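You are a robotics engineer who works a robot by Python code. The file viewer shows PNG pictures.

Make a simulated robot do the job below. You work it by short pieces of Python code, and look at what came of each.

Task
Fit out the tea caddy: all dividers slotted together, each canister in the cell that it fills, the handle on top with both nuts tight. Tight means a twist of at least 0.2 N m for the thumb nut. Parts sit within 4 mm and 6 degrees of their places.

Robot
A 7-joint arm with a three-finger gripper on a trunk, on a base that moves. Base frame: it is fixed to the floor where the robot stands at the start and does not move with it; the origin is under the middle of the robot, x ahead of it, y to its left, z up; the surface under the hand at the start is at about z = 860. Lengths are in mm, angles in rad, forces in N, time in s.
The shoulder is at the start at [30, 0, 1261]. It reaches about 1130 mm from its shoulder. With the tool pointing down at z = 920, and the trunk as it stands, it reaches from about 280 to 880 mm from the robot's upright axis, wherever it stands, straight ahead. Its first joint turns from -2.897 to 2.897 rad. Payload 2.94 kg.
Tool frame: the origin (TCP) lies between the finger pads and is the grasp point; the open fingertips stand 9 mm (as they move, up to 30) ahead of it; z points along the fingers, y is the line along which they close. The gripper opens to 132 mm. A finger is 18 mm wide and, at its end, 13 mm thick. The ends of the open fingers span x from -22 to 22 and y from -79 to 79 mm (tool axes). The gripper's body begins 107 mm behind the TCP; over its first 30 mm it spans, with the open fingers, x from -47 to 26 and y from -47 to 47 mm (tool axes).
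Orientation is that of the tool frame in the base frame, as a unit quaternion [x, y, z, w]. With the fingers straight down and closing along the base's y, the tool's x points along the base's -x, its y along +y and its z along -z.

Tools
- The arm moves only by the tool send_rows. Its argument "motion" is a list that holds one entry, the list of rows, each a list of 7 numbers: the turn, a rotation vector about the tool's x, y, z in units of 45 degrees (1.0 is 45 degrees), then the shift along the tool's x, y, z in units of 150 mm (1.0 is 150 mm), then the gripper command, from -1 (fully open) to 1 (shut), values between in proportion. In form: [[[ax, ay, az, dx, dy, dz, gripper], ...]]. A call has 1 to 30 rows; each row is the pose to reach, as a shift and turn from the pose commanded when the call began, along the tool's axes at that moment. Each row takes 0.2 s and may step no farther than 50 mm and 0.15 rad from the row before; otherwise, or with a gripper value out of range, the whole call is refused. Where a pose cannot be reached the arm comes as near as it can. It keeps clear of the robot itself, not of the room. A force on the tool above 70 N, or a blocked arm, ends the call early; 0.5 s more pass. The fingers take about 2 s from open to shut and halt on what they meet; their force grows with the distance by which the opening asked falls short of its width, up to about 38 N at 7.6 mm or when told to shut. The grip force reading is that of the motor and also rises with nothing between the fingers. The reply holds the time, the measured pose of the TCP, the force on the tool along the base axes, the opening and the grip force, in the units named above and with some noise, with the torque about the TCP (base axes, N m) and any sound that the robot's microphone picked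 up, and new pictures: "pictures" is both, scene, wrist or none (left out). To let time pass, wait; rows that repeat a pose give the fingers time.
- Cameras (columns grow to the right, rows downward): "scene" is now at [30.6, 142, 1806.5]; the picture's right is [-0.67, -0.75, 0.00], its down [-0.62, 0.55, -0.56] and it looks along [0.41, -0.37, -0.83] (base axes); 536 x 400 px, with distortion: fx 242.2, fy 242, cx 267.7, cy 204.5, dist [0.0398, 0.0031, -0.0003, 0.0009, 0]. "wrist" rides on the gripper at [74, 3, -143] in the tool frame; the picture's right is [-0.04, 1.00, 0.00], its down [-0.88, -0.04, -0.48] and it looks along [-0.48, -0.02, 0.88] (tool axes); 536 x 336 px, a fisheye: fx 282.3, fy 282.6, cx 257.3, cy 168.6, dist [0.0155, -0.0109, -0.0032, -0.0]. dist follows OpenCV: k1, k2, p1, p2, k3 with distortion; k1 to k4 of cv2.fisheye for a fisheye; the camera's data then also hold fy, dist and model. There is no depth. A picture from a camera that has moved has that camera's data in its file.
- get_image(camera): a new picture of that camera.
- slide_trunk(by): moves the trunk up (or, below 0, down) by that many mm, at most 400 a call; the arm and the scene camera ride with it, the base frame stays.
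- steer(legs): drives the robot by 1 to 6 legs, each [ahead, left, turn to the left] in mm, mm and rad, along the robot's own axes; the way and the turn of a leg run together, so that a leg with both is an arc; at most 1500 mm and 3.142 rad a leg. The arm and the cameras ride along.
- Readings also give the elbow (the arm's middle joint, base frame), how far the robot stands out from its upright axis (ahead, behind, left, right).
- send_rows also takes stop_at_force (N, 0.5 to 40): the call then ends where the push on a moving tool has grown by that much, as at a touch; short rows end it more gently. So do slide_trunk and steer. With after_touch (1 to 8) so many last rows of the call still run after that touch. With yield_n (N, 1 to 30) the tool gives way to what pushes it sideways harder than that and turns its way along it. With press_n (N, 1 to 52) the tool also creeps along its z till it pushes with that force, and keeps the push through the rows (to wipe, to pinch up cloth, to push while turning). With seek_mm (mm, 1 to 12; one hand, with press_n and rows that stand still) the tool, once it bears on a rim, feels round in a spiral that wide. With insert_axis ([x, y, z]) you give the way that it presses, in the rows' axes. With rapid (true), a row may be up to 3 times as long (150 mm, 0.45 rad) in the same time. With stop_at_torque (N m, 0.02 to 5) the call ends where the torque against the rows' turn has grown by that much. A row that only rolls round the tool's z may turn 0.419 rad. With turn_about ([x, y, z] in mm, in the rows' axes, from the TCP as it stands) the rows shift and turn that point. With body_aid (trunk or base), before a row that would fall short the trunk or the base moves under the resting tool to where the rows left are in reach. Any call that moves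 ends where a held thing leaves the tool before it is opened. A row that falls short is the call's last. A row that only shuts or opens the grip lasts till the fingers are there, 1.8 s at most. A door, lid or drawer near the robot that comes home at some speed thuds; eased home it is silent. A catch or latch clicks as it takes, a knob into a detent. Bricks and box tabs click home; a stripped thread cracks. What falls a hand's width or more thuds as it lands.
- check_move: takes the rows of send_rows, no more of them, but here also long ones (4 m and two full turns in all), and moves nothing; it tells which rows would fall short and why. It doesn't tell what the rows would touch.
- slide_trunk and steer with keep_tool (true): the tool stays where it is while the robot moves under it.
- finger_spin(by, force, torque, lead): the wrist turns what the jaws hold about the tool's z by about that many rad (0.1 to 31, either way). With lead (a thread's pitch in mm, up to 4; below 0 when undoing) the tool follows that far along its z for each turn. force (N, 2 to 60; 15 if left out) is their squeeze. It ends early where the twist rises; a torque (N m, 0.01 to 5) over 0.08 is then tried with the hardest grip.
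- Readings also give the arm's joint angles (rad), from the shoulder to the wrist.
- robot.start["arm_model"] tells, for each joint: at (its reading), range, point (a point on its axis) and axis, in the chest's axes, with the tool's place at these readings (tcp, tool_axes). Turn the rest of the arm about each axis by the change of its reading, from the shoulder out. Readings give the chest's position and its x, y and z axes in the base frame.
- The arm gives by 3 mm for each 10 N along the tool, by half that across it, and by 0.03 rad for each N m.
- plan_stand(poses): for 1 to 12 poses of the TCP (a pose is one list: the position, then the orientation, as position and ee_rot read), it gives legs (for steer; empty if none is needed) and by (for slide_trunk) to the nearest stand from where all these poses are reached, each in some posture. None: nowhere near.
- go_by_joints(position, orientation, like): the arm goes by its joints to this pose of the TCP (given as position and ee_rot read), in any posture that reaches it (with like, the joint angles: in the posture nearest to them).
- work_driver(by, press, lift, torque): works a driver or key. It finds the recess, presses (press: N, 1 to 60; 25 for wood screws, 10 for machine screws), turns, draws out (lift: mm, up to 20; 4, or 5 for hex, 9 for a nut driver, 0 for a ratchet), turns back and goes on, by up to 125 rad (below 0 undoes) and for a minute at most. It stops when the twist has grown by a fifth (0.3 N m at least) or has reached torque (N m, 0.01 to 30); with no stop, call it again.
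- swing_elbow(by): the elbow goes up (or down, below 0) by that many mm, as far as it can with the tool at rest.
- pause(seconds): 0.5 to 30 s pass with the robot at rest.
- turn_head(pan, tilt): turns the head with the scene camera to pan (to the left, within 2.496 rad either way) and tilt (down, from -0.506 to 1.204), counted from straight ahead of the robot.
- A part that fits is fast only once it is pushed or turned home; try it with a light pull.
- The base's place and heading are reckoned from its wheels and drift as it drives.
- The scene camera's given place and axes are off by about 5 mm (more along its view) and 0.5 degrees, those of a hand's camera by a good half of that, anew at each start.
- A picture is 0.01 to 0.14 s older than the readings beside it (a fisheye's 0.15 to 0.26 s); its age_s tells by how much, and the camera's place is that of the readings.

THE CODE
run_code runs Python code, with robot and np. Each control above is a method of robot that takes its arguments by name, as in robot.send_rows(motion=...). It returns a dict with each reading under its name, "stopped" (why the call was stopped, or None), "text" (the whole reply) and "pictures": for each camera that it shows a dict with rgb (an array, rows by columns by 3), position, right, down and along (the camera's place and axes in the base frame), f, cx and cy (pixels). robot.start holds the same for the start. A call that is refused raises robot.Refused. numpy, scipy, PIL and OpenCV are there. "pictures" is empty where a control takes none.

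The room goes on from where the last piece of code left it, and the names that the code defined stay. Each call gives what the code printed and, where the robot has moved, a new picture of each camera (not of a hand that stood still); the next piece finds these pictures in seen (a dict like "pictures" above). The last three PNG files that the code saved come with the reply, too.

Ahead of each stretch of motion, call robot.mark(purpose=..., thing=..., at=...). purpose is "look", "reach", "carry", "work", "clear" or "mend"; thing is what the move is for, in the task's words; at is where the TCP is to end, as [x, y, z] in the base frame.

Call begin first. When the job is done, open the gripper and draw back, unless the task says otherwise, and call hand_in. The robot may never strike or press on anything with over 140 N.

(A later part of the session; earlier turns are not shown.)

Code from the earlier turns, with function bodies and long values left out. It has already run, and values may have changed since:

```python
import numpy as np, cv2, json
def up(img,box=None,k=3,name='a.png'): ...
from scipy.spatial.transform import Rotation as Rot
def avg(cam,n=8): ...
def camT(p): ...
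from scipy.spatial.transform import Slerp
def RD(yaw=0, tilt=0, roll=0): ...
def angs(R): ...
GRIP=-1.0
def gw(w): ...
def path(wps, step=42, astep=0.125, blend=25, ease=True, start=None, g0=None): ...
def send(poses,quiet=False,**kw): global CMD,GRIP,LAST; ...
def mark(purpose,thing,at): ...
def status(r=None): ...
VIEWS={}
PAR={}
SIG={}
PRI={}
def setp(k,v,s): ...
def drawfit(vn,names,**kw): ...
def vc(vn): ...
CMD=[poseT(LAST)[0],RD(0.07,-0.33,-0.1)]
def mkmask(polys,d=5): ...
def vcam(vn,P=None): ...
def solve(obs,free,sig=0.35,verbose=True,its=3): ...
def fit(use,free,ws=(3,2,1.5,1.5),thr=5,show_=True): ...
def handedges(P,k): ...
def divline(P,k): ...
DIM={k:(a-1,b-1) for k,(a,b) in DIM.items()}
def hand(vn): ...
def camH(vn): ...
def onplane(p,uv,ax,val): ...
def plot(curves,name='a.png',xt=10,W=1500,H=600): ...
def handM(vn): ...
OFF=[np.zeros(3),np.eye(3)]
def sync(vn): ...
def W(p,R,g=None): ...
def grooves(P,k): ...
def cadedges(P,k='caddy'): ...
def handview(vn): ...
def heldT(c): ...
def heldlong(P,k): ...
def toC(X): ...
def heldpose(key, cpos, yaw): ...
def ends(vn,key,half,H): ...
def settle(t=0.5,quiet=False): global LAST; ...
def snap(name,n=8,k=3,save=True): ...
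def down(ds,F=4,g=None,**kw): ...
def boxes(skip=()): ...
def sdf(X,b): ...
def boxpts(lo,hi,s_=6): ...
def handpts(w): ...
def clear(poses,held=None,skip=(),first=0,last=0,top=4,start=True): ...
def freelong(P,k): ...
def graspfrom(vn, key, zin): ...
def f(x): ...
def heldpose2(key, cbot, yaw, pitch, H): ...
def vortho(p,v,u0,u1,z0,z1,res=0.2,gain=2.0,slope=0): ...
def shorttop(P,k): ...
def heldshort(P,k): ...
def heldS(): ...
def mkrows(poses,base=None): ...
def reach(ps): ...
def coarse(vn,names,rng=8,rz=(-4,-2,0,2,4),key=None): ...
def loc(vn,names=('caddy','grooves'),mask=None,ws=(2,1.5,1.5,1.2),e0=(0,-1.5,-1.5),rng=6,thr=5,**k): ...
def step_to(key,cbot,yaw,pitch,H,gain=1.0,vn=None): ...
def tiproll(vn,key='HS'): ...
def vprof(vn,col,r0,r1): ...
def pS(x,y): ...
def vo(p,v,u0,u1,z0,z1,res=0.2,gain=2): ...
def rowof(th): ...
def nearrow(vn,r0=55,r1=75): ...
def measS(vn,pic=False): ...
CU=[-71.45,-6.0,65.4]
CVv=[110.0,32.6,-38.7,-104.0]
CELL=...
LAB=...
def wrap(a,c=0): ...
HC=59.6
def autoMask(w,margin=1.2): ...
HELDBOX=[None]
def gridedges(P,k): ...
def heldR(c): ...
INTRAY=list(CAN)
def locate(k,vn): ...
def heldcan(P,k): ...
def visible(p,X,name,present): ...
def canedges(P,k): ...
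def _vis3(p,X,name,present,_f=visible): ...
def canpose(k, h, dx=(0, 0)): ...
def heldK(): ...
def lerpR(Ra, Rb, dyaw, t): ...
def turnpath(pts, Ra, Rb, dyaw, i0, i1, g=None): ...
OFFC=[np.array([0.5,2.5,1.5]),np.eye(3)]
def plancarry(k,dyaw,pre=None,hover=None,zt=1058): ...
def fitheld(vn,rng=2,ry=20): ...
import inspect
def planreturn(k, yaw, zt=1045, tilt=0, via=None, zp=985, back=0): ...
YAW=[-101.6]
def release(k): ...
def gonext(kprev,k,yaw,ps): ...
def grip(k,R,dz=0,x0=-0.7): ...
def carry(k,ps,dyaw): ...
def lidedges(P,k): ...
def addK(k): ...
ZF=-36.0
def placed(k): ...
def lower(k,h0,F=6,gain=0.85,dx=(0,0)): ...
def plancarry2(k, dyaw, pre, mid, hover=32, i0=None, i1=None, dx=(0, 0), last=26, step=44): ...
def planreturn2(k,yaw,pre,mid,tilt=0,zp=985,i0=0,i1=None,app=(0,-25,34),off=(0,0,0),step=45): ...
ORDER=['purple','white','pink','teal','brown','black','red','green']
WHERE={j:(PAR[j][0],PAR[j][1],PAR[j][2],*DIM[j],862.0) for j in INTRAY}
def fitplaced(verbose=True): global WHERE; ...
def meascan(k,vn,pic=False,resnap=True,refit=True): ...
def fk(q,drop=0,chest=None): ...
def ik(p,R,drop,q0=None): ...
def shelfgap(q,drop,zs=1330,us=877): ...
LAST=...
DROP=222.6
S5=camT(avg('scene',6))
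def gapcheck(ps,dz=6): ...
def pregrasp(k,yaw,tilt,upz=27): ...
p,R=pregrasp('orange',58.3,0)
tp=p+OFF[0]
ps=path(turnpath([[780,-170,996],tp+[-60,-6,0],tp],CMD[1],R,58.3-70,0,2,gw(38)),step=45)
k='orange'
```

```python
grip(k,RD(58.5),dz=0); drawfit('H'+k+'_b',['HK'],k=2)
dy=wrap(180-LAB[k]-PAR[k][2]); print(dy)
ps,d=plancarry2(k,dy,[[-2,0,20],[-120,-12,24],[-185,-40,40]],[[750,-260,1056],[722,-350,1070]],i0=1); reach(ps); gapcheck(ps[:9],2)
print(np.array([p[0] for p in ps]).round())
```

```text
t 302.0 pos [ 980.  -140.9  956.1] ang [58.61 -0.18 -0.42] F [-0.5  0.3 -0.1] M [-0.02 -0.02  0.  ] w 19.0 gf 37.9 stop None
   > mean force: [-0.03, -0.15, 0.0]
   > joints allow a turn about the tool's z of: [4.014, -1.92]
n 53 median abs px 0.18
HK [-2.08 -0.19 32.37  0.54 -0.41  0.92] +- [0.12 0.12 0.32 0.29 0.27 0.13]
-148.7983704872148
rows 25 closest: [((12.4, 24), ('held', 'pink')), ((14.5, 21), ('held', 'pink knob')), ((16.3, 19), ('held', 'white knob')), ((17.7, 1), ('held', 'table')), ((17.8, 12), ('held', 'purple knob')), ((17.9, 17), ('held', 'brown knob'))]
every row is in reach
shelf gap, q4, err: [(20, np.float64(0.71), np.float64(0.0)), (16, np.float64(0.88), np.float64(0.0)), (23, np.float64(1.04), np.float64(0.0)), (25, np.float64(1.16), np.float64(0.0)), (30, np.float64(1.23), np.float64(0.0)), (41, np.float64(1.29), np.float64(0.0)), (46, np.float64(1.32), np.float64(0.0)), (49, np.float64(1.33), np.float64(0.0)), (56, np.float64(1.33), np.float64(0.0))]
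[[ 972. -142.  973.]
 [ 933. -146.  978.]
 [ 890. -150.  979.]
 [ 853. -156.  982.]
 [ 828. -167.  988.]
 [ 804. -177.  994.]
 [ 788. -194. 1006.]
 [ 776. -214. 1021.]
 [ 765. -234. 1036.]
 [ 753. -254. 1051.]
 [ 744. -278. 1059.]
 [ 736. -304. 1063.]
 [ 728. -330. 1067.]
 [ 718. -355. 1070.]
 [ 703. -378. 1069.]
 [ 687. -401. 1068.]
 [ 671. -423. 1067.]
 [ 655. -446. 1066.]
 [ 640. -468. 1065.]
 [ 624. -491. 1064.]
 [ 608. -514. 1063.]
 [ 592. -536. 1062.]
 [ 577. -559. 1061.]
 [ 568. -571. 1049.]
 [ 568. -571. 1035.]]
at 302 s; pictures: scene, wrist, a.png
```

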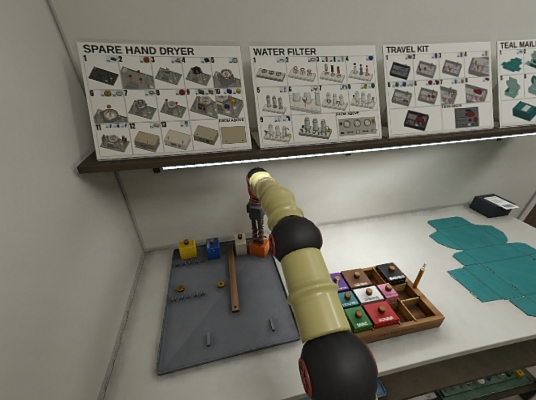

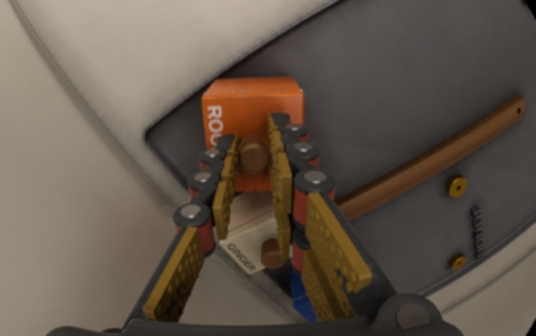

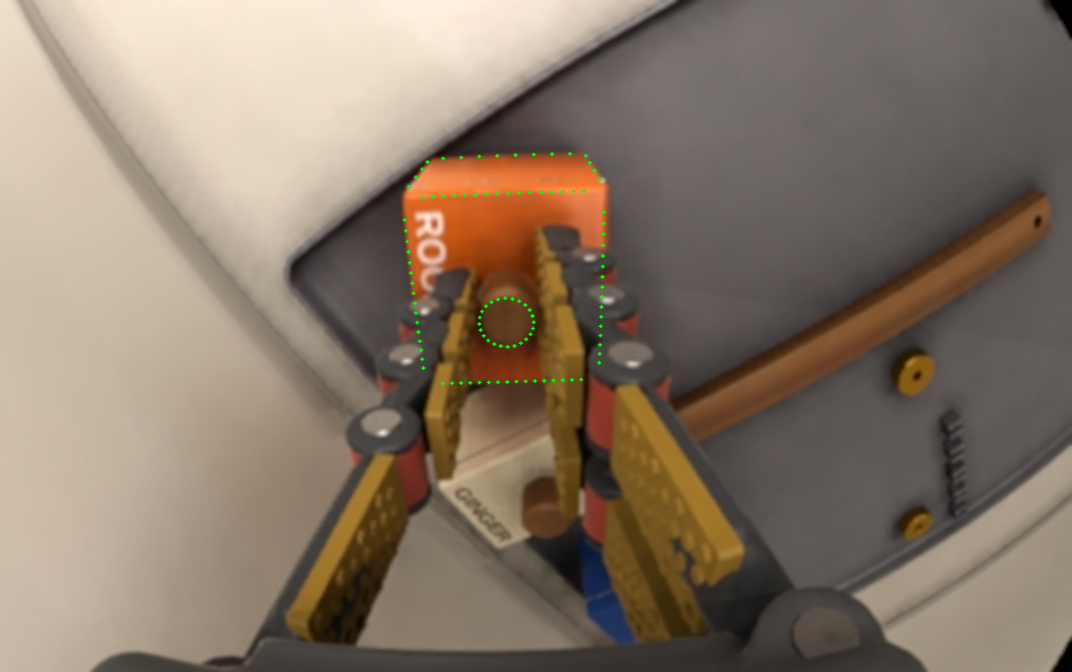

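```python
ps,d=plancarry2(k,dy,[[-2,0,21],[-120,0,26],[-185,-26,44]],[[752,-255,1060],[722,-350,1074]],i0=1,last=33); gapcheck(ps[:7],2)
hk1=PAR['HK'].copy(); ORDER.append(k); BADV=[]; NK=fitplaced(False); print(NK)
if d>9 and reach(ps): err=carry(k,ps,dy); print(hk1.round(2))
```

```text
rows 25 closest: [((12.4, 24), ('held', 'pink')), ((18.7, 1), ('held', 'table')), ((19.5, 3), ('hand', 'shelf')), ((20.8, 21), ('held', 'pink knob')), ((21.8, 12), ('held', 'purple knob')), ((22.3, 19), ('held', 'white knob'))]
shelf gap, q4, err: [(20, np.float64(0.7), np.float64(0.0)), (15, np.float64(0.88), np.float64(0.0)), (22, np.float64(1.04), np.float64(0.0)), (23, np.float64(1.16), np.float64(0.0)), (28, np.float64(1.23), np.float64(0.0)), (39, np.float64(1.29), np.float64(0.0)), (44, np.float64(1.32), np.float64(0.0))]
{'purple': 139, 'white': 211, 'pink': 87, 'teal': 147, 'brown': 92, 'black': 16, 'red': 43, 'green': 0}
every row is in reach
t 304.0 pos [ 797.8 -172.  1004.8] ang [37.42  0.17 -0.27] F [ 0.8  0.8 -0.1] M [-0.02  0.07 -0.02] w 8.4 gf 0.1 stop stopped in row 8: the held thing left the tool; the commanded pose is now the measured one
   > joints allow a turn about the tool's z of: [3.665, -2.269]
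   > stopped in row 8: the held thing left the tool; the commanded pose is now the measured one
n 4 median abs px 0.15
HK [ -1.58  -0.19  32.37 -20.41  -0.39   0.96] +- [0.28 0.3  0.3  1.09 0.39 0.39]
Traceback (most recent call last):
  File "code126", line 33, in meascan
    loc(vn,names,e0=(0.5,-2.5,-1),rng=4,thr=4)
    ~~~^^^^^^^^^^^^^^^^^^^^^^^^^^^^^^^^^^^^^^^
  File "code54", line 21, in loc
    fit({vn:list(names)},['e_'+vn],ws=ws,thr=thr)
    ~~~^^^^^^^^^^^^^^^^^^^^^^^^^^^^^^^^^^^^^^^^^^
  File "code17", line 49, in fit
    obs=collect(use,w,thr); solve(obs,free,sig=0.35 if w<2.5 else 0.8,verbose=show_ if i==len(ws)-1 else False)
                            ~~~~~^^^^^^^^^^^^^^^^^^^^^^^^^^^^^^^^^^^^^^^^^^^^^^^^^^^^^^^^^^^^^^^^^^^^^^^^^^^^^^
  File "code17", line 41, in solve
    a=np.concatenate(allr)*sig
      ~~~~~~~~~~~~~~^^^^^^
ValueError: need at least one array to concatenate
at 305 s; pictures: scene, wrist
```

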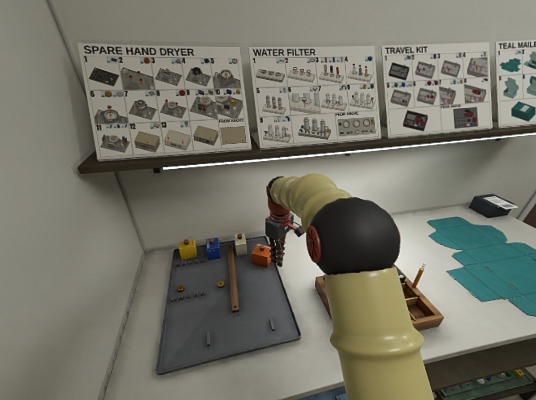

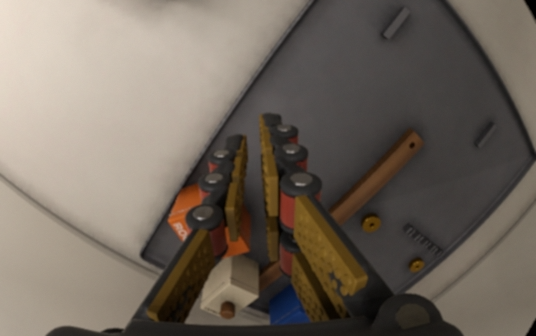

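```python
HELDBOX[0]=None; YAW[0]=angs(CMD[1])[0]
S6=camT(avg('scene',8)); VIEWS['S6']=S6
a=np.clip(S5['f32']*1.3,0,255).astype(np.uint8)[215:345,165:325]; b=np.clip(S6['f32']*1.3,0,255).astype(np.uint8)[215:345,165:325]
up(np.hstack([a,b]),None,5,'s.png')
snap('or_m',save=False); up(np.clip(VIEWS['or_m']['f32']*1.4,0,255).astype(np.uint8),(110,130,370,336),4,'w.png'); print(LAST['text'])
```

```text
clock: 304.6
position: [739.5, -339.1, 1005.4]
ee_rot: [-0.217, 0.976, -0.001, 0.002]
ft_force: [-0.3, 0.5, 0.0]
mean force: [-0.28, 0.18, -0.12]
ft_torque: [-0.03, 0.0, -0.02]
gripper_width: 8.4
grasp_force: 0.0
joint angles: [0.271, 0.187, 0.456, 1.363, 0.0, 1.127, -0.705]
elbow: [353.3, -236.4, 1412.0]
trunk travel left (down, up): [-103.0, 437.0]
robot x, y, heading: [123.0, -181.7, 0.006]
stands out: [671.0, 302.0, 272.0, 270.0]
chest position: [127.7, -180.5, 1038.4]
chest axes: [[1.0, 0.0045, -0.005], [-0.0045, 1.0, 0.0002], [0.005, -0.0002, 1.0]]
head pan, tilt: [-0.452, 0.55]
at 305 s; pictures: s.png, w.png
```

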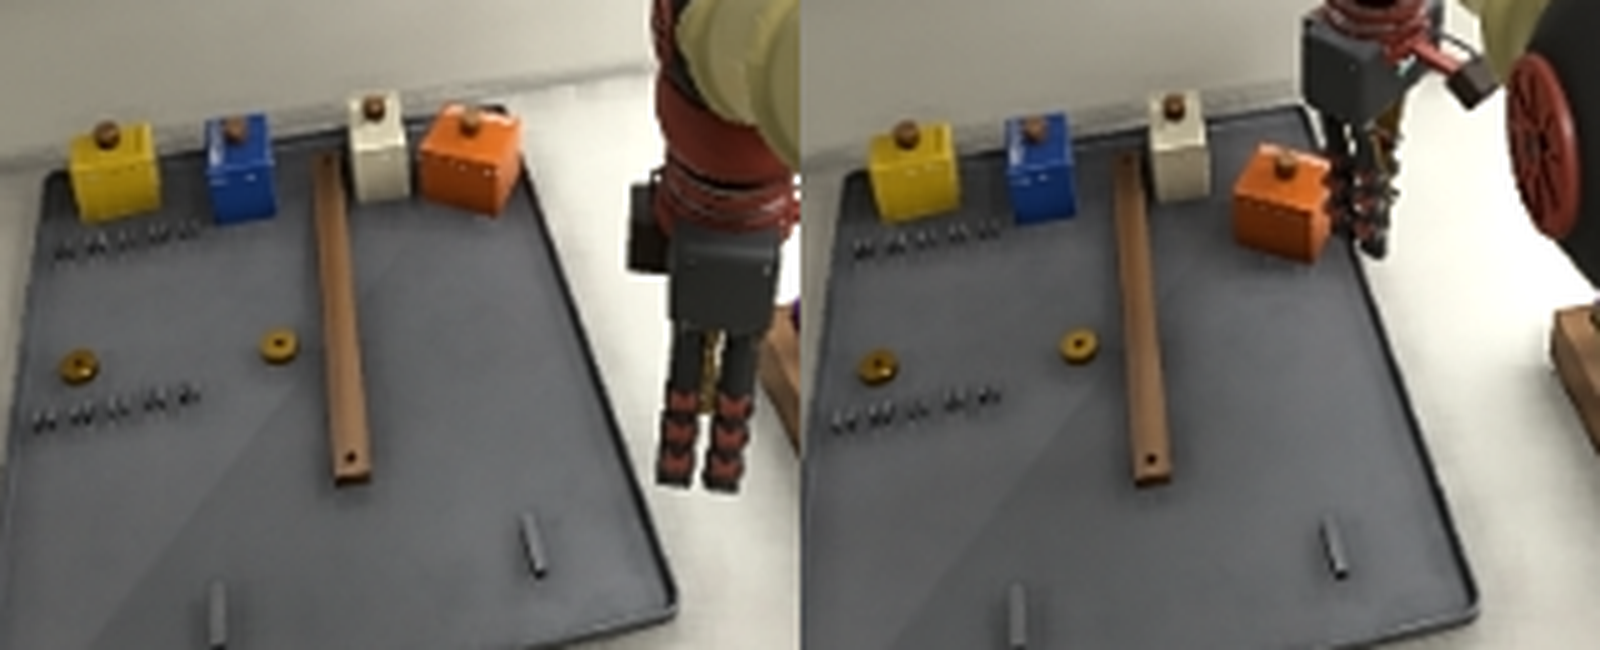

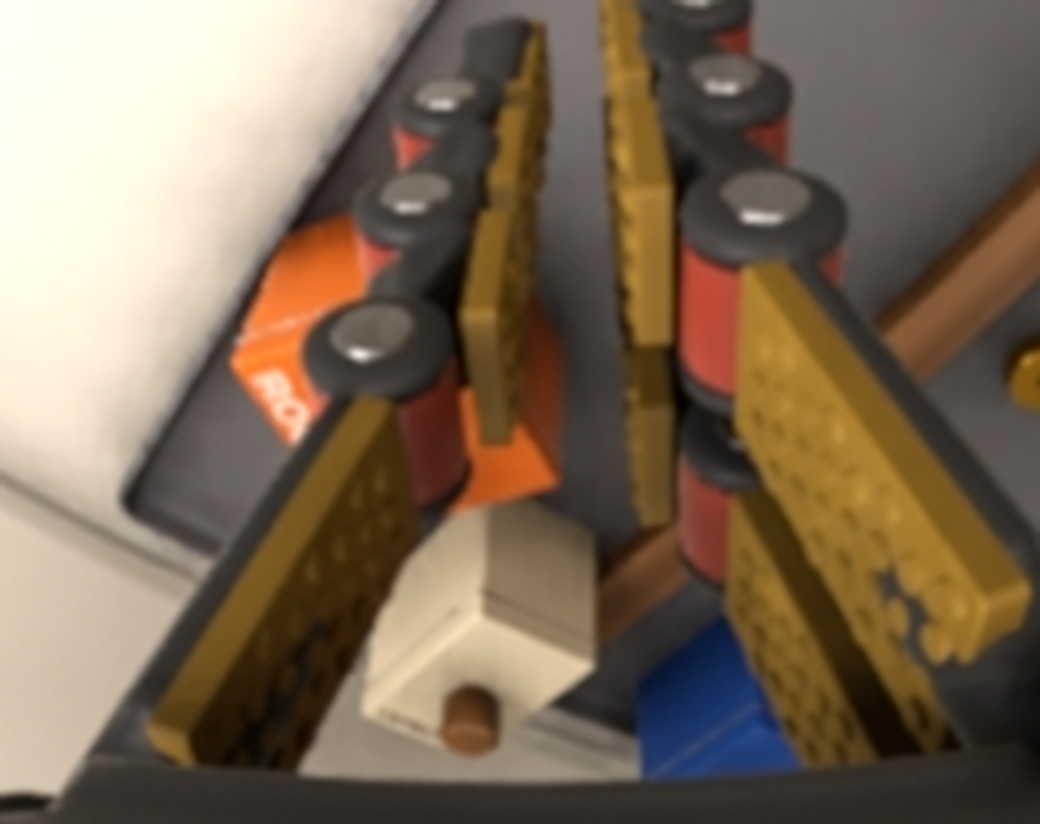

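```python
print('knob S5',onplane(S5,(165+472/5-.5,215+119/5-.5),2,941.5).round(1),'S6',onplane(S6,(165+(1286-800)/5-.5,215+161/5-.5),2,941.5).round(1))
V=vcam('or_m') if 'e_or_m' in PAR else VIEWS['or_m']
for q in[(110+130/4,130+495/4),(110+300/4,130+205/4),(110+430/4,130+10/4)]: print('rim',[onplane(V,q,2,z).round(1) for z in(862,872)])
for vn,qs in[('black_a',[(6,80),(100,110),(200,138)]),('orange_a',[(157,120),(240,58),(325,0)])]:
    for q in qs: print(vn,[onplane(vcam(vn),q,2,z).round(1) for z in(862,872)])
b=np.clip(S6['f32']*1.6,0,255).astype(np.uint8)[238:285,240:295]; a=np.clip(S5['f32']*1.6,0,255).astype(np.uint8)[238:285,240:295]; up(np.hstack([a,b]),None,12,'s.png')
up(np.clip(VIEWS['black_b']['f32']*1.5,0,255).astype(np.uint8),(130,40,460,240),4,'w.png')
```

```text
knob S5 [ 989.1 -143.   941.5] S6 [ 933.  -142.9  941.5]
rim [array([1085.1, -185. ,  862. ]), array([1072.8, -186. ,  872. ])]
rim [array([ 926.3, -187.5,  862. ]), array([ 919.6, -188.4,  872. ])]
rim [array([ 849.9, -187. ,  862. ]), array([ 845.8, -187.9,  872. ])]
black_a [array([ 572.6, -191. ,  862. ]), array([ 583.6, -186.4,  872. ])]
black_a [array([ 721.3, -194.2,  862. ]), array([ 726.4, -189.6,  872. ])]
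black_a [array([ 832.3, -191.9,  862. ]), array([ 833.1, -187.3,  872. ])]
orange_a [array([1071.4, -186.4,  862. ]), array([1066.4, -187. ,  872. ])]
orange_a [array([ 968.7, -186.4,  862. ]), array([ 967.6, -187. ,  872. ])]
orange_a [array([ 874.8, -190.2,  862. ]), array([ 877.4, -190.7,  872. ])]
at 305 s; pictures: s.png, w.png
```

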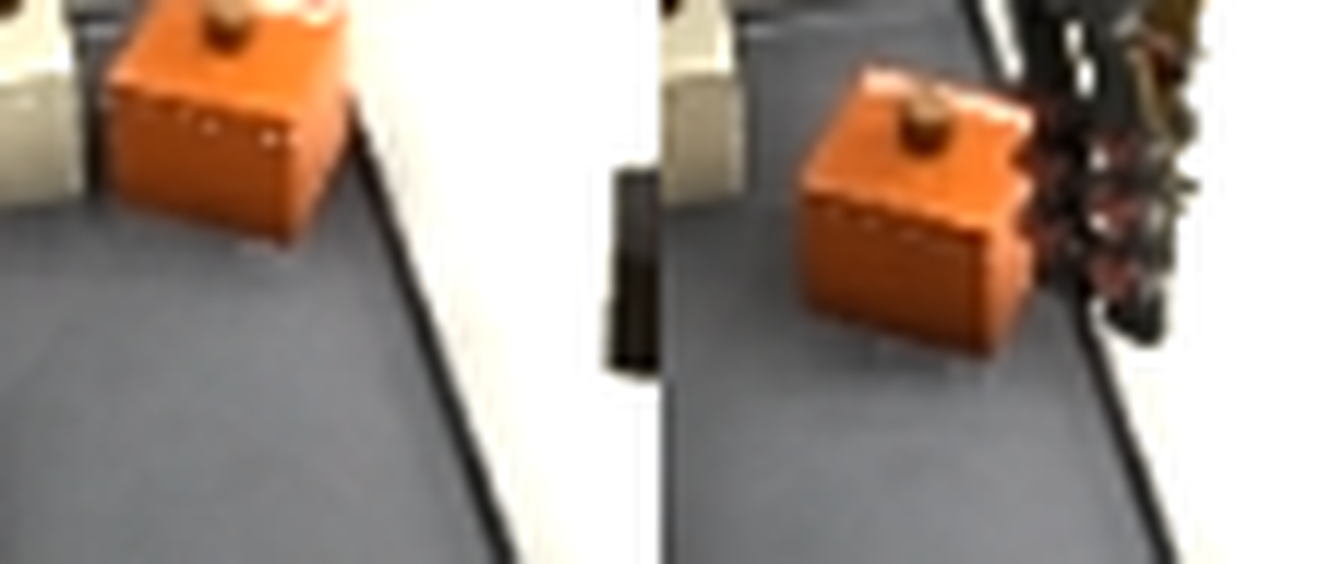

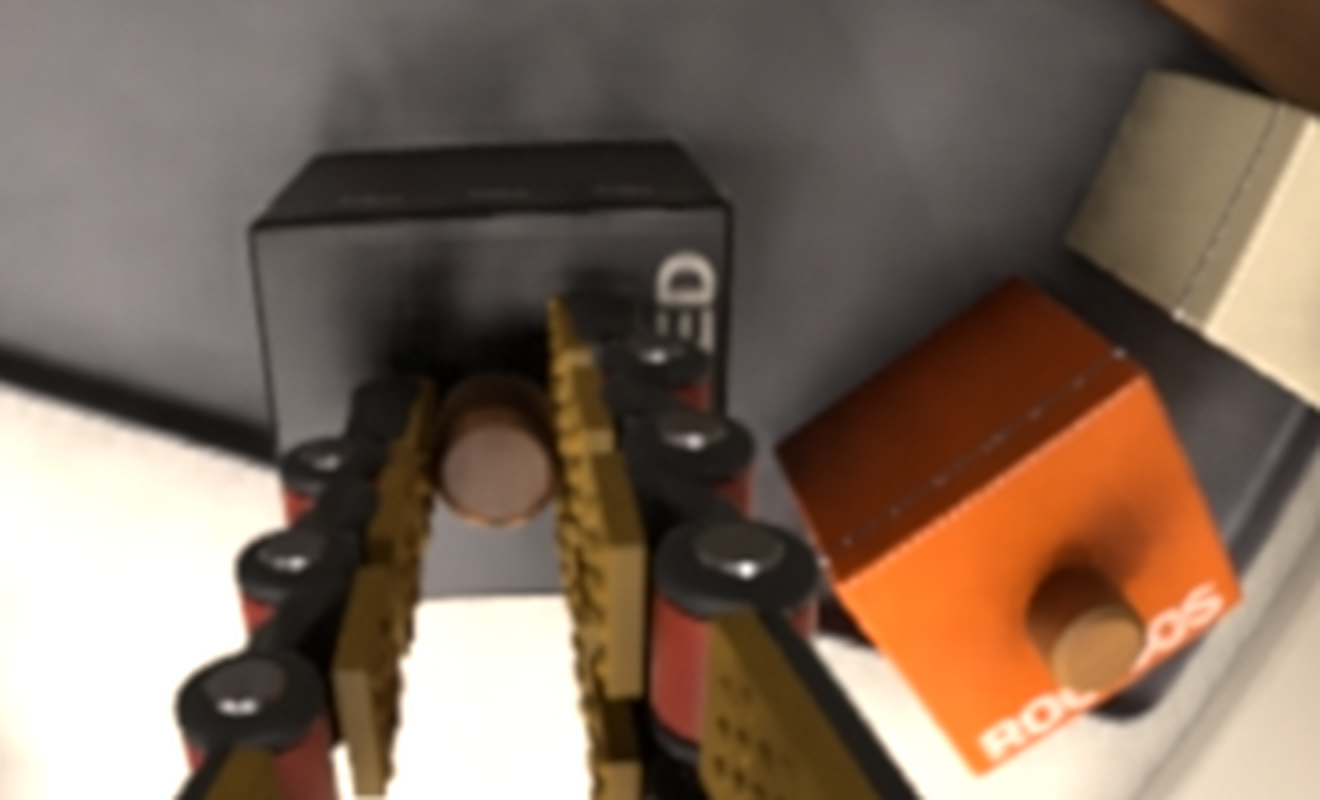

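```python
k='orange'; PAR[k][:3]=[926.7,-141,-31.2]; PRI[k][:]=PAR[k]; INTRAY.append(k); WHERE[k]=(926.7,-141,-31.2,*DIM[k],862.0)
OFF[0]=np.array([-2.,0.5,2.5]); OFF[1]=np.eye(3)
p,R=pregrasp(k,58.5,0,upz=29); tp=p+OFF[0]
ps=path([(tp+[-62,-10,4],RD(50),gw(38)),(tp,R,gw(38))],step=34); clear(ps); gapcheck(ps,2)
mark('mend',k+' canister',[PAR[k][0],PAR[k][1],954]); send(ps); YAW[0]=58.5; settle(quiet=True); snap(k+'_a2',save=False)
vn=k+'_a2'; VIEWS[vn]['mask']=autoMask(VIEWS[vn]['w']); loc(vn,['cream','blue','yellow','handle','caddy'],e0=(1.5,-1.5,-3),rng=4,thr=3)
drawfit(vn,INTRAY+['handle'],k=2)
```

```text
rows 6 closest: [((12.8, 3), ('hand', 'shelf')), ((13.3, 4), ('hand', 'orange knob')), ((32.6, 5), ('hand', 'orange')), ((73.2, 5), ('hand', 'cream'))]
shelf gap, q4, err: [(30, np.float64(1.26), np.float64(0.0)), (18, np.float64(1.19), np.float64(0.0)), (14, np.float64(1.11), np.float64(0.0)), (15, np.float64(1.02), np.float64(0.0)), (11, np.float64(0.94), np.float64(0.0)), (10, np.float64(0.9), np.float64(0.0))]
t 306.2 pos [ 919.7 -143.1  988.2] ang [58.51 -0.15 -0.06] F [-0.3 -0.3 -0.1] M [-0.02 -0.01  0.  ] w 37.9 gf 0.1 stop None
   > joints allow a turn about the tool's z of: [4.014, -1.92]
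n 84 median abs px 0.151
e_orange_a2 [ 6.17 -3.33 -4.7  12.53  6.59  5.58] +- [0.77 0.58 0.6  2.64 1.61 1.76]
at 307 s; pictures: scene, wrist, a.png
```

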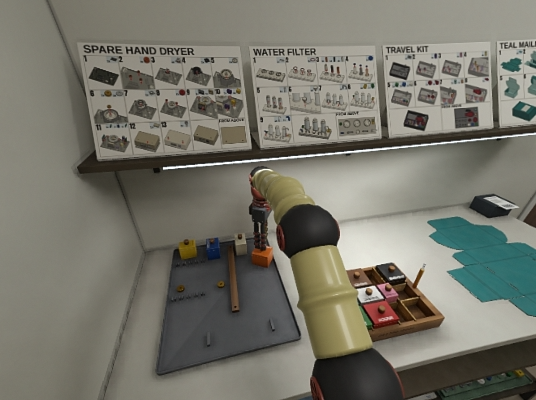

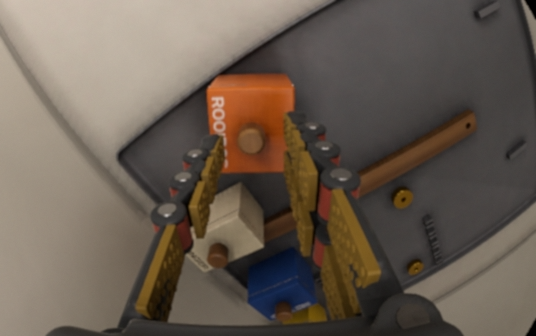

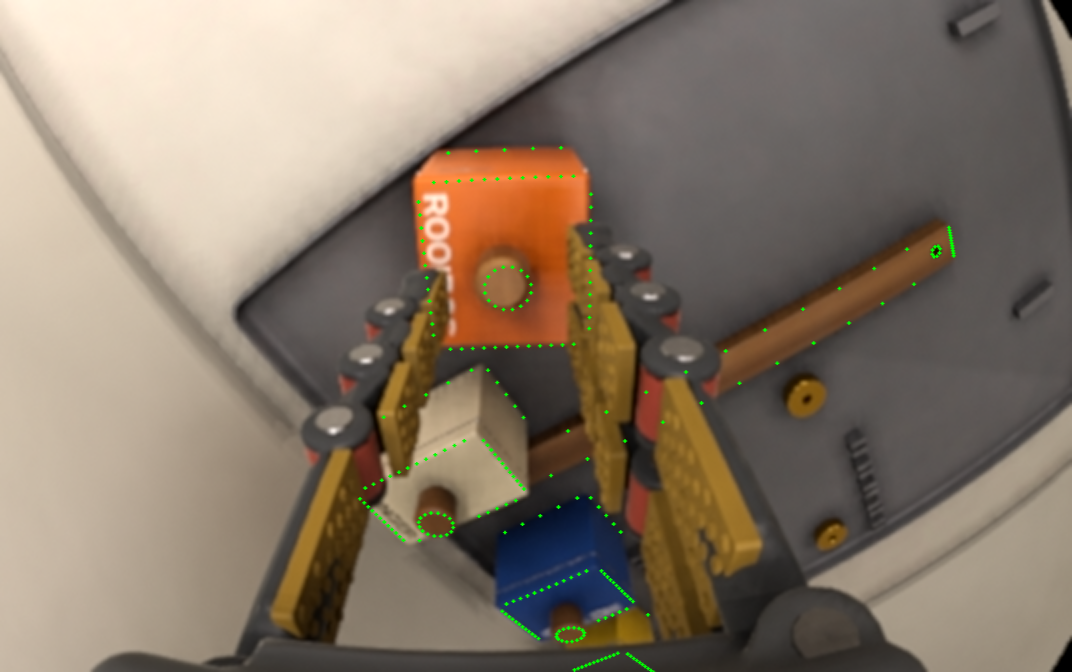

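```python
setp('e_'+vn,[3,-1.5,-3.5,0,0,0],[3,3,1.5,3,3,3]); fit({vn:['cream','blue','yellow','handle']},['e_'+vn],ws=(2.5,2,1.5,1.2),thr=3)
PAR[k][:2]-=coarse(vn,[k],4,rz=(0,))[:2]; PRI[k][:]=PAR[k]; SIG[k][:]=[3,3,3,.01,.01]
fit({vn:['cream','blue','yellow','handle',k]},['e_'+vn,k],ws=(2,1.5,1.2,1.2),thr=3); WHERE[k]=(*PAR[k][:3],*DIM[k],862.0); sync(vn)
drawfit(vn,INTRAY+['handle'],k=2)
```

```text
n 82 median abs px 0.179
e_orange_a2 [ 4.67 -1.52 -2.72  3.22  4.9   0.68] +- [0.64 0.5  0.48 2.18 1.41 1.45]
n 122 median abs px 0.184
e_orange_a2 [ 5.36 -1.9  -3.4   5.64  6.17  2.07] +- [0.57 0.41 0.34 1.61 1.29 1.26]
orange [ 927.65 -142.92  -32.9    64.2    70.2 ] +- [0.27 0.2  0.33 0.01 0.01]
hand [ 924.13 -144.28  984.67] [58.63 -0.1   0.3 ] cmd-hand [0.57 3.78 1.19] [-0.07 -0.31 -0.13]
at 307 s; pictures: a.png
```

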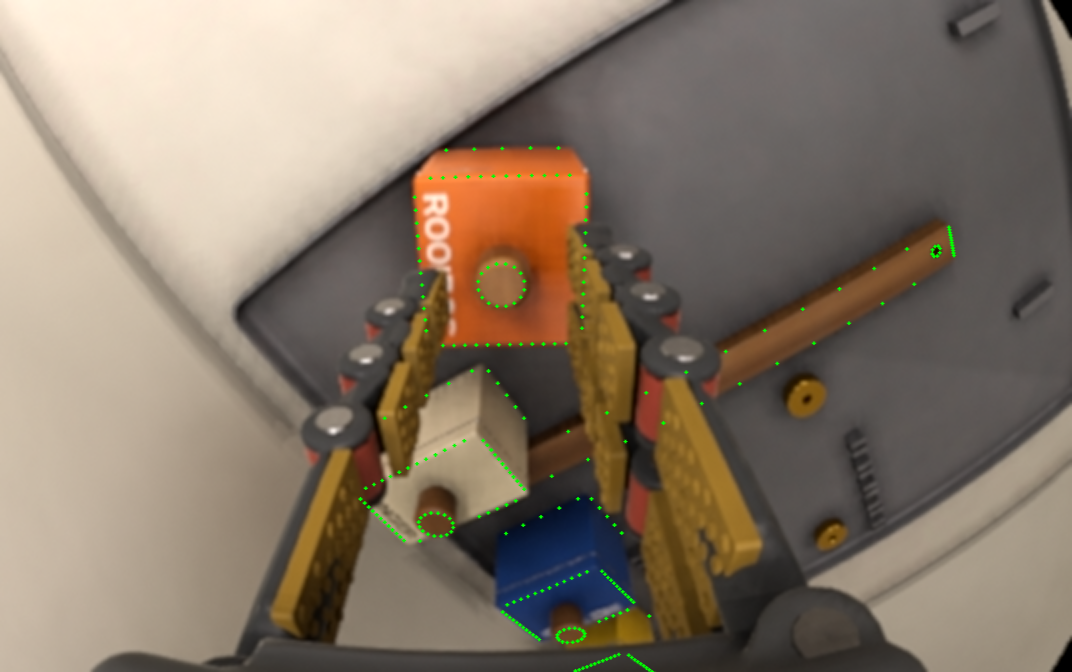

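```python
grip(k,RD(57.5),dz=-0.7); drawfit('H'+k+'_b',['HK'],k=2)
dy=wrap(180-LAB[k]-PAR[k][2]); print(dy)
def resample(ps,p0,R0_,g0,lim):
    # the same path, with each row no longer than lim(p, distance gone) mm
    seq=[(p0,R0_,g0)]+ps; P=np.array([s[0] for s in seq]); sl=Slerp(np.arange(len(seq)),Rot.from_matrix(np.array([s[1] for s in seq])))
    T=np.linspace(0,len(ps),len(ps)*40+1); X=np.array([np.interp(T,np.arange(len(seq)),P[:,i]) for i in range(3)]).T
    ds=np.linalg.norm(np.diff(X,axis=0),axis=1); S=np.cumsum(ds)
    cost=np.r_[0,np.cumsum([max(d/lim(x,s),1/40) for d,x,s in zip(ds,X[1:],S)])]; n=int(np.ceil(cost[-1]-0.05))
    tt=np.interp(np.linspace(0,cost[-1],n+1)[1:],cost,T)
    return [(np.array([np.interp(t,np.arange(len(seq)),P[:,i]) for i in range(3)]),sl(min(t,len(ps))).as_matrix(),float(np.interp(t,np.arange(len(seq)),[s[2] for s in seq]))) for t in tt]
def plancarry3(k,dyaw,lift,way,i0,hover=32,last=33,dx=(0,0),v0=15):
    pc=CMD[0].copy(); Ra=CMD[1].copy(); OFF[0]=OFFC[0].copy(); OFF[1]=OFFC[1].copy()
    tp,tR=canpose(k,hover,dx); tp,tR,_=W(tp,tR)
    first=[(pc+[0,0,lift*.4],Ra,GRIP),(pc+[0,0,lift*.85],Ra,GRIP),(pc+[-4,0,lift],Ra,GRIP)]; st=first[-1]
    pts=[np.array([a,b,pc[2]+c if c<200 else c]) for a,b,c in way]+[tp+[0,0,last],tp]
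    ps=path(turnpath(pts,Ra,tR,dyaw,i0,len(pts)-2),step=44,astep=0.135,blend=16,start=st[:2])
    ps=first+resample(ps,st[0],Ra,GRIP,lambda x,s:min(v0+0.16*s,50))
    d=clear(ps,heldK(),first=3,top=6); return ps,d
ps,d=plancarry3(k,dy,29,[[850,-143,32],[800,-165,48],[752,-255,1060],[722,-350,1074]],0); gapcheck(ps[:11],2); reach(ps)
print(np.array([p[0] for p in ps]).round()[:14])
```

```text
t 308.6 pos [ 925.1 -140.4  955.8] ang [57.38  0.27 -0.24] F [-0.2  0.6  0.3] M [-0.01 -0.01 -0.03] w 19.1 gf 31.7 stop None
   > mean force: [-0.01, -0.19, -0.22]
   > joints allow a turn about the tool's z of: [4.014, -1.92]
n 57 median abs px 0.216
HK [-0.26 -0.11 31.27 -0.52 -0.39  1.53] +- [0.12 0.1  0.29 0.28 0.24 0.14]
-147.0970560218484
rows 28 closest: [((12.4, 27), ('held', 'pink')), ((16.0, 5), ('hand', 'shelf')), ((21.0, 24), ('held', 'pink knob')), ((22.7, 15), ('held', 'purple knob')), ((22.7, 22), ('held', 'white knob')), ((23.8, 20), ('held', 'brown knob'))]
shelf gap, q4, err: [(26, np.float64(0.92), np.float64(0.0)), (16, np.float64(0.9), np.float64(0.0)), (13, np.float64(0.91), np.float64(0.0)), (15, np.float64(0.97), np.float64(0.0)), (19, np.float64(1.04), np.float64(0.0)), (18, np.float64(1.11), np.float64(0.0)), (22, np.float64(1.18), np.float64(0.0)), (30, np.float64(1.25), np.float64(0.0)), (38, np.float64(1.3), np.float64(0.0)), (43, np.float64(1.31), np.float64(0.0)), (49, np.float64(1.32), np.float64(0.0))]
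every row is in reach
[[ 928. -140.  966.]
 [ 928. -140.  979.]
 [ 924. -140.  983.]
 [ 908. -141.  984.]
 [ 890. -141.  985.]
 [ 868. -143.  986.]
 [ 844. -148.  990.]
 [ 818. -157.  997.]
 [ 799. -172. 1007.]
 [ 786. -192. 1020.]
 [ 774. -213. 1033.]
 [ 763. -235. 1047.]
 [ 752. -257. 1058.]
 [ 743. -282. 1064.]]
at 309 s; pictures: scene, wrist, a.png
```

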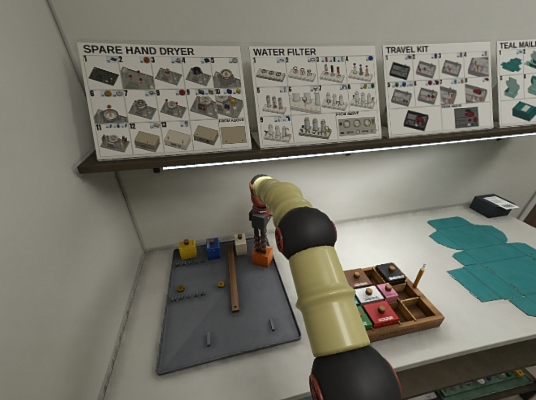

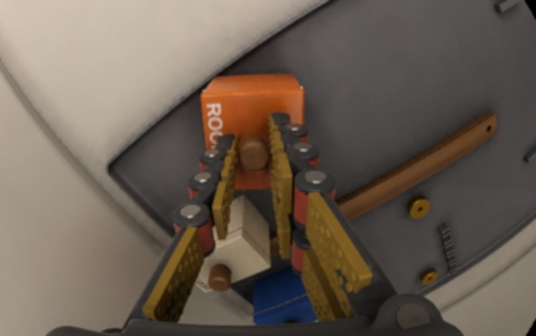

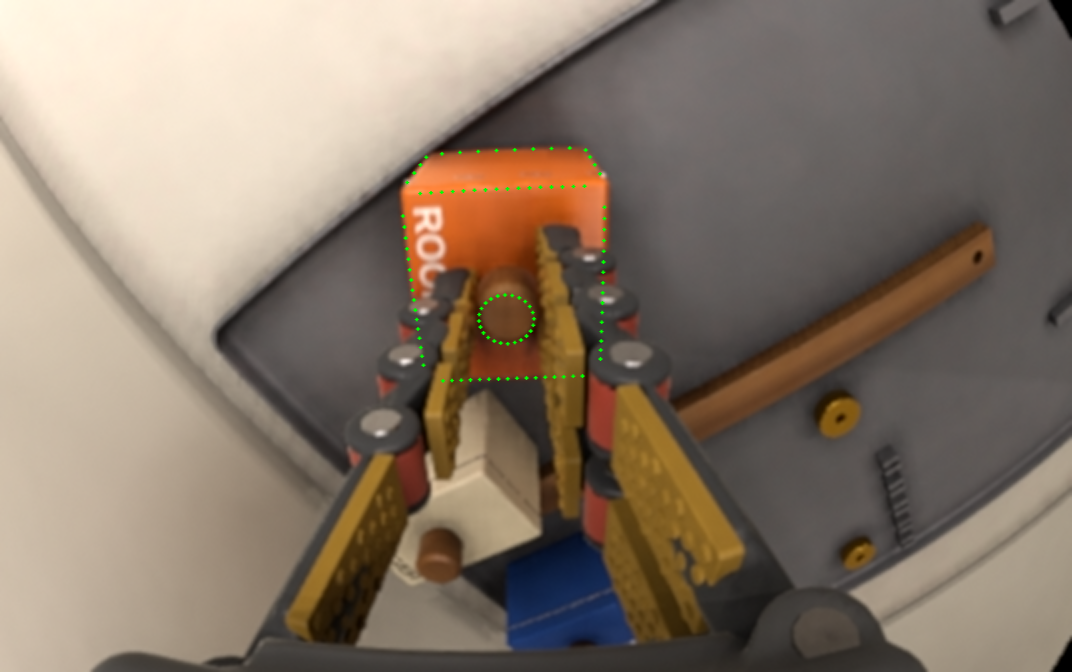

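```python
hk1=PAR['HK'].copy(); mark('carry',k+' canister',canpose(k,ZF)[0]); r=send(ps[:3]); snap('or_l',save=False); fitheld('or_l'); drawfit('Hor_l',['HK'],k=2)
```

```text
t 309.7 pos [ 919.8 -141.1  983.7] ang [57.53  0.32 -0.13] F [ 0.2  0.2 -1.3] M [ 0.01 -0.01  0.01] w 19.1 gf 37.8 stop None
   > joints allow a turn about the tool's z of: [4.014, -1.92]
n 57 median abs px 0.245
HK [-0.35 -0.08 31.67 -0.78 -0.39  1.72] +- [0.11 0.1  0.3  0.25 0.24 0.14]
at 310 s; pictures: scene, wrist, a.png
```

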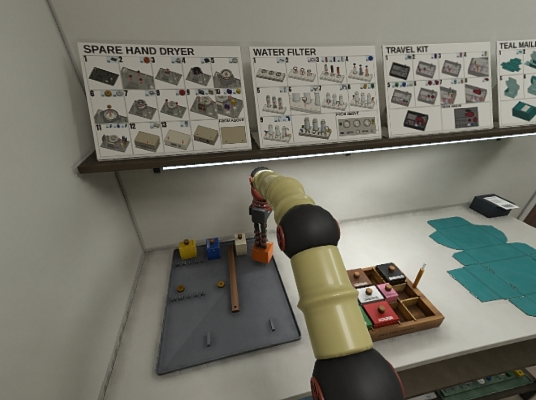

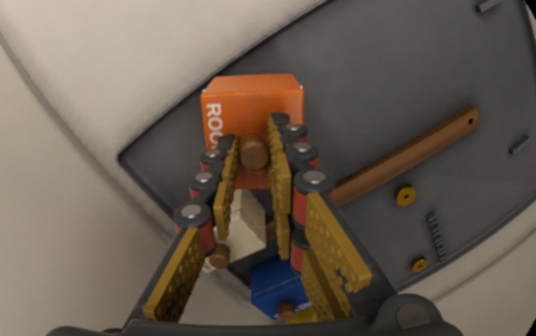

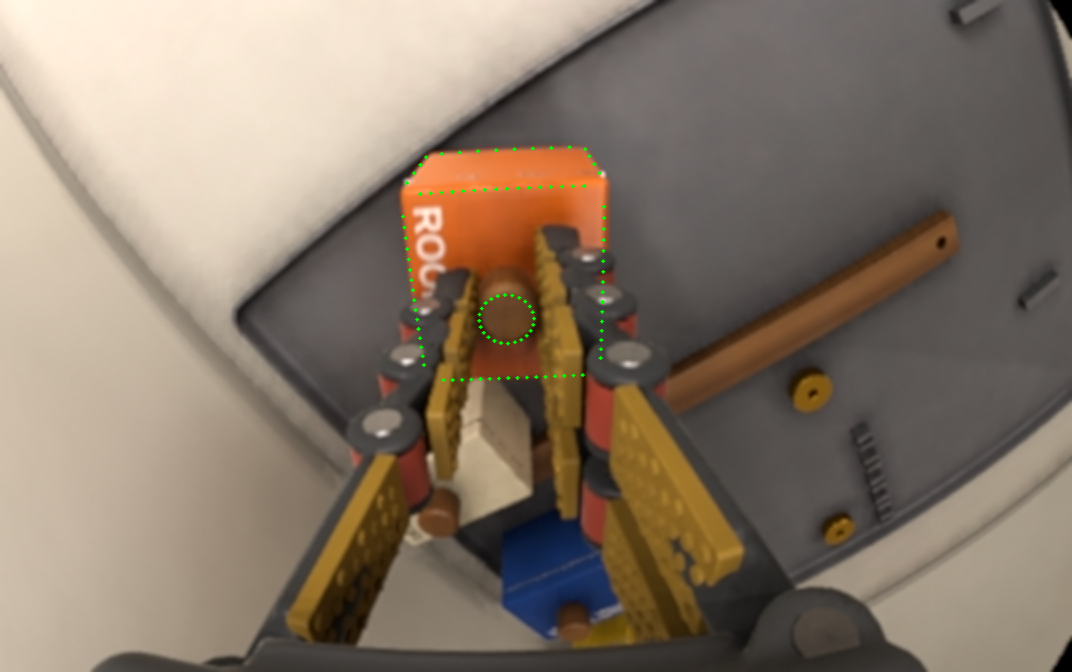

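```python
def carry(k,ps,dyaw):
    mark('carry',k+' canister',canpose(k,ZF)[0]); r=send(ps)
    if r['stopped']: return None
    YAW[0]+=dyaw; settle(quiet=True)
    err=meascan(k,k+'_c',True); print('HK',PAR['HK'].round(2)); return err
YAW[0]=57.5; err=carry(k,ps[3:],dy); print(hk1.round(2))
```

```text
t 315.2 pos [ 565.2 -574.6 1032.4] ang [-89.66   1.41  -0.26] F [ 0.2  0.2 -1.4] M [-0.    0.01  0.02] w 19.1 gf 37.9 stop None
   > joints allow a turn about the tool's z of: [2.269, -3.665]
n 49 median abs px 0.208
HK [ 0.44  0.07 31.31 -0.37 -0.11  1.06] +- [0.11 0.11 0.24 0.3  0.29 0.13]
n 156 median abs px 0.253
e_orange_c [  2.66  -0.42  -0.22 -13.25   4.37  -1.62] +- [0.43 0.55 0.26 2.12 1.62 1.01]
orange off cell du,dv [-2.23 -1.76] bottom over rim 33.6 yaw,tilts [0.14 0.4  1.11]
hand [ 565.64 -575.89 1033.62] [-89.75   2.17  -0.51] cmd-hand [ 2.44  3.45 -0.19] [ 0.64 -0.12 -0.3 ]
HK [ 0.44  0.07 31.31 -0.37 -0.11  1.06]
[-0.26 -0.11 31.27 -0.52 -0.39  1.53]
at 316 s; pictures: scene, wrist, w.png
```

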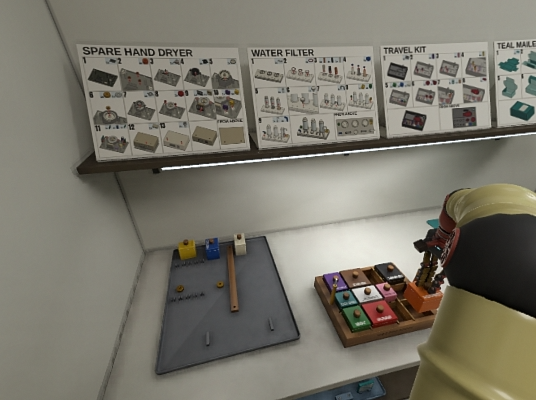

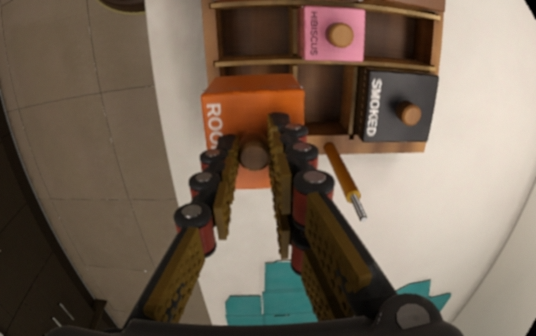

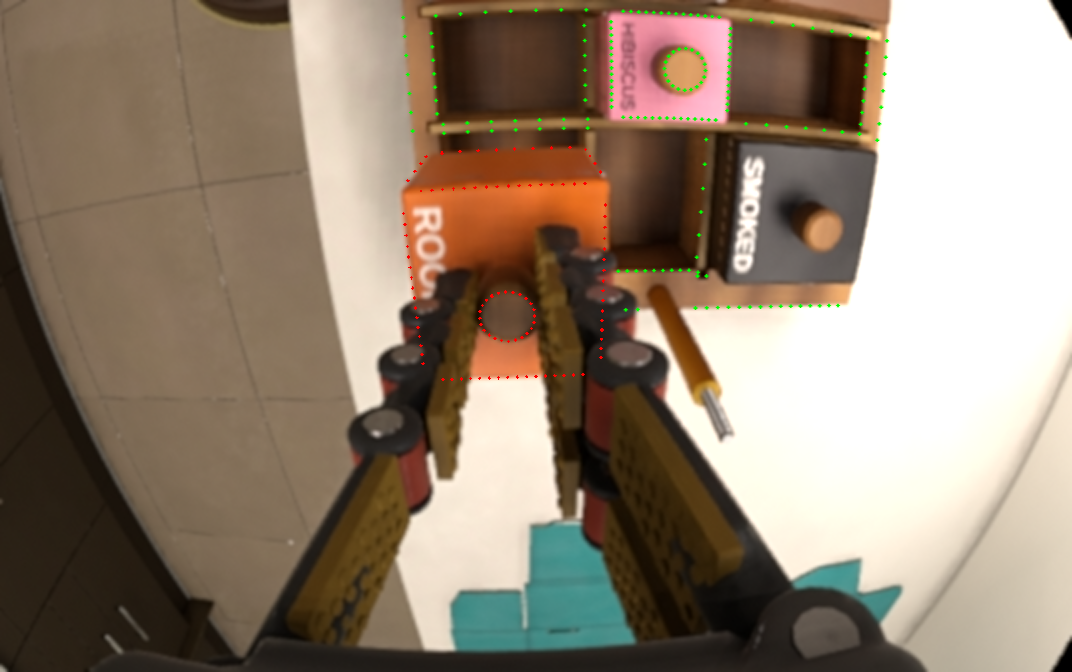

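```python
vn='orange_c'; o,R_=heldR(PAR['HK']); a,b=DIM[k]; tp_,tR_=VIEWS[vn]['tool']; c=tp_+np.array([0,-2.5,-1])+tR_@o; HB=(c[0],c[1],angs(tR_@R_)[0],a,b,c[2]-HC,c[2])
def errk(k,vn):
    o,R=heldR(PAR['HK']); hp,hR=handM(vn); bot=toC(hp+hR@(o+R@[0,0,HC]))[0]; A=angs(hR@R); r_,c_=CELL[k]
    return np.array([bot[0]-CU[r_],bot[1]-CVv[c_],bot[2],wrap(A[0]-wrap(180-LAB[k])-PAR['caddy'][2]),A[1],A[2]])
HELDBOX[0]=HB
for names in(['caddy','grooves','grid'],['caddy'],['caddy','Kpink','Kblack']):
    setp('e_'+vn,[1.5,-2,-0.5,0,0,0],[4,4,3,3,3,3]); PAR['e_'+vn][:3]+=coarse(vn,names,3,rz=(-2,0,2)); fit({vn:names},['e_'+vn],ws=(2,1.5,1.5,1.2),thr=3); print(names,errk(k,vn).round(2))
drawfit(vn,['caddy','grooves','grid','Kpink','Kblack'],box=(190,0,460,230),k=5); HELDBOX[0]=None
```

```text
n 99 median abs px 0.143
e_orange_c [ 0.95 -3.01 -0.64 -4.29 -1.33 -2.15] +- [0.64 0.54 0.36 2.06 2.27 0.94]
['caddy', 'grooves', 'grid'] [-2.7  -2.32 32.49  0.11  0.07  0.6 ]
n 50 median abs px 0.076
e_orange_c [ 1.16 -4.35 -0.86 -0.96 -1.03 -2.1 ] +- [0.8  0.89 0.44 2.66 2.74 2.03]
['caddy'] [-2.55 -2.91 32.02  0.12  0.09  0.41]
n 147 median abs px 0.227
e_orange_c [ 2.58 -0.46 -0.21 -9.23  3.67 -3.36] +- [0.38 0.5  0.24 2.03 1.43 1.35]
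['caddy', 'Kpink', 'Kblack'] [-2.29 -0.87 33.34  0.04  0.36  0.88]
at 316 s; pictures: a.png
```

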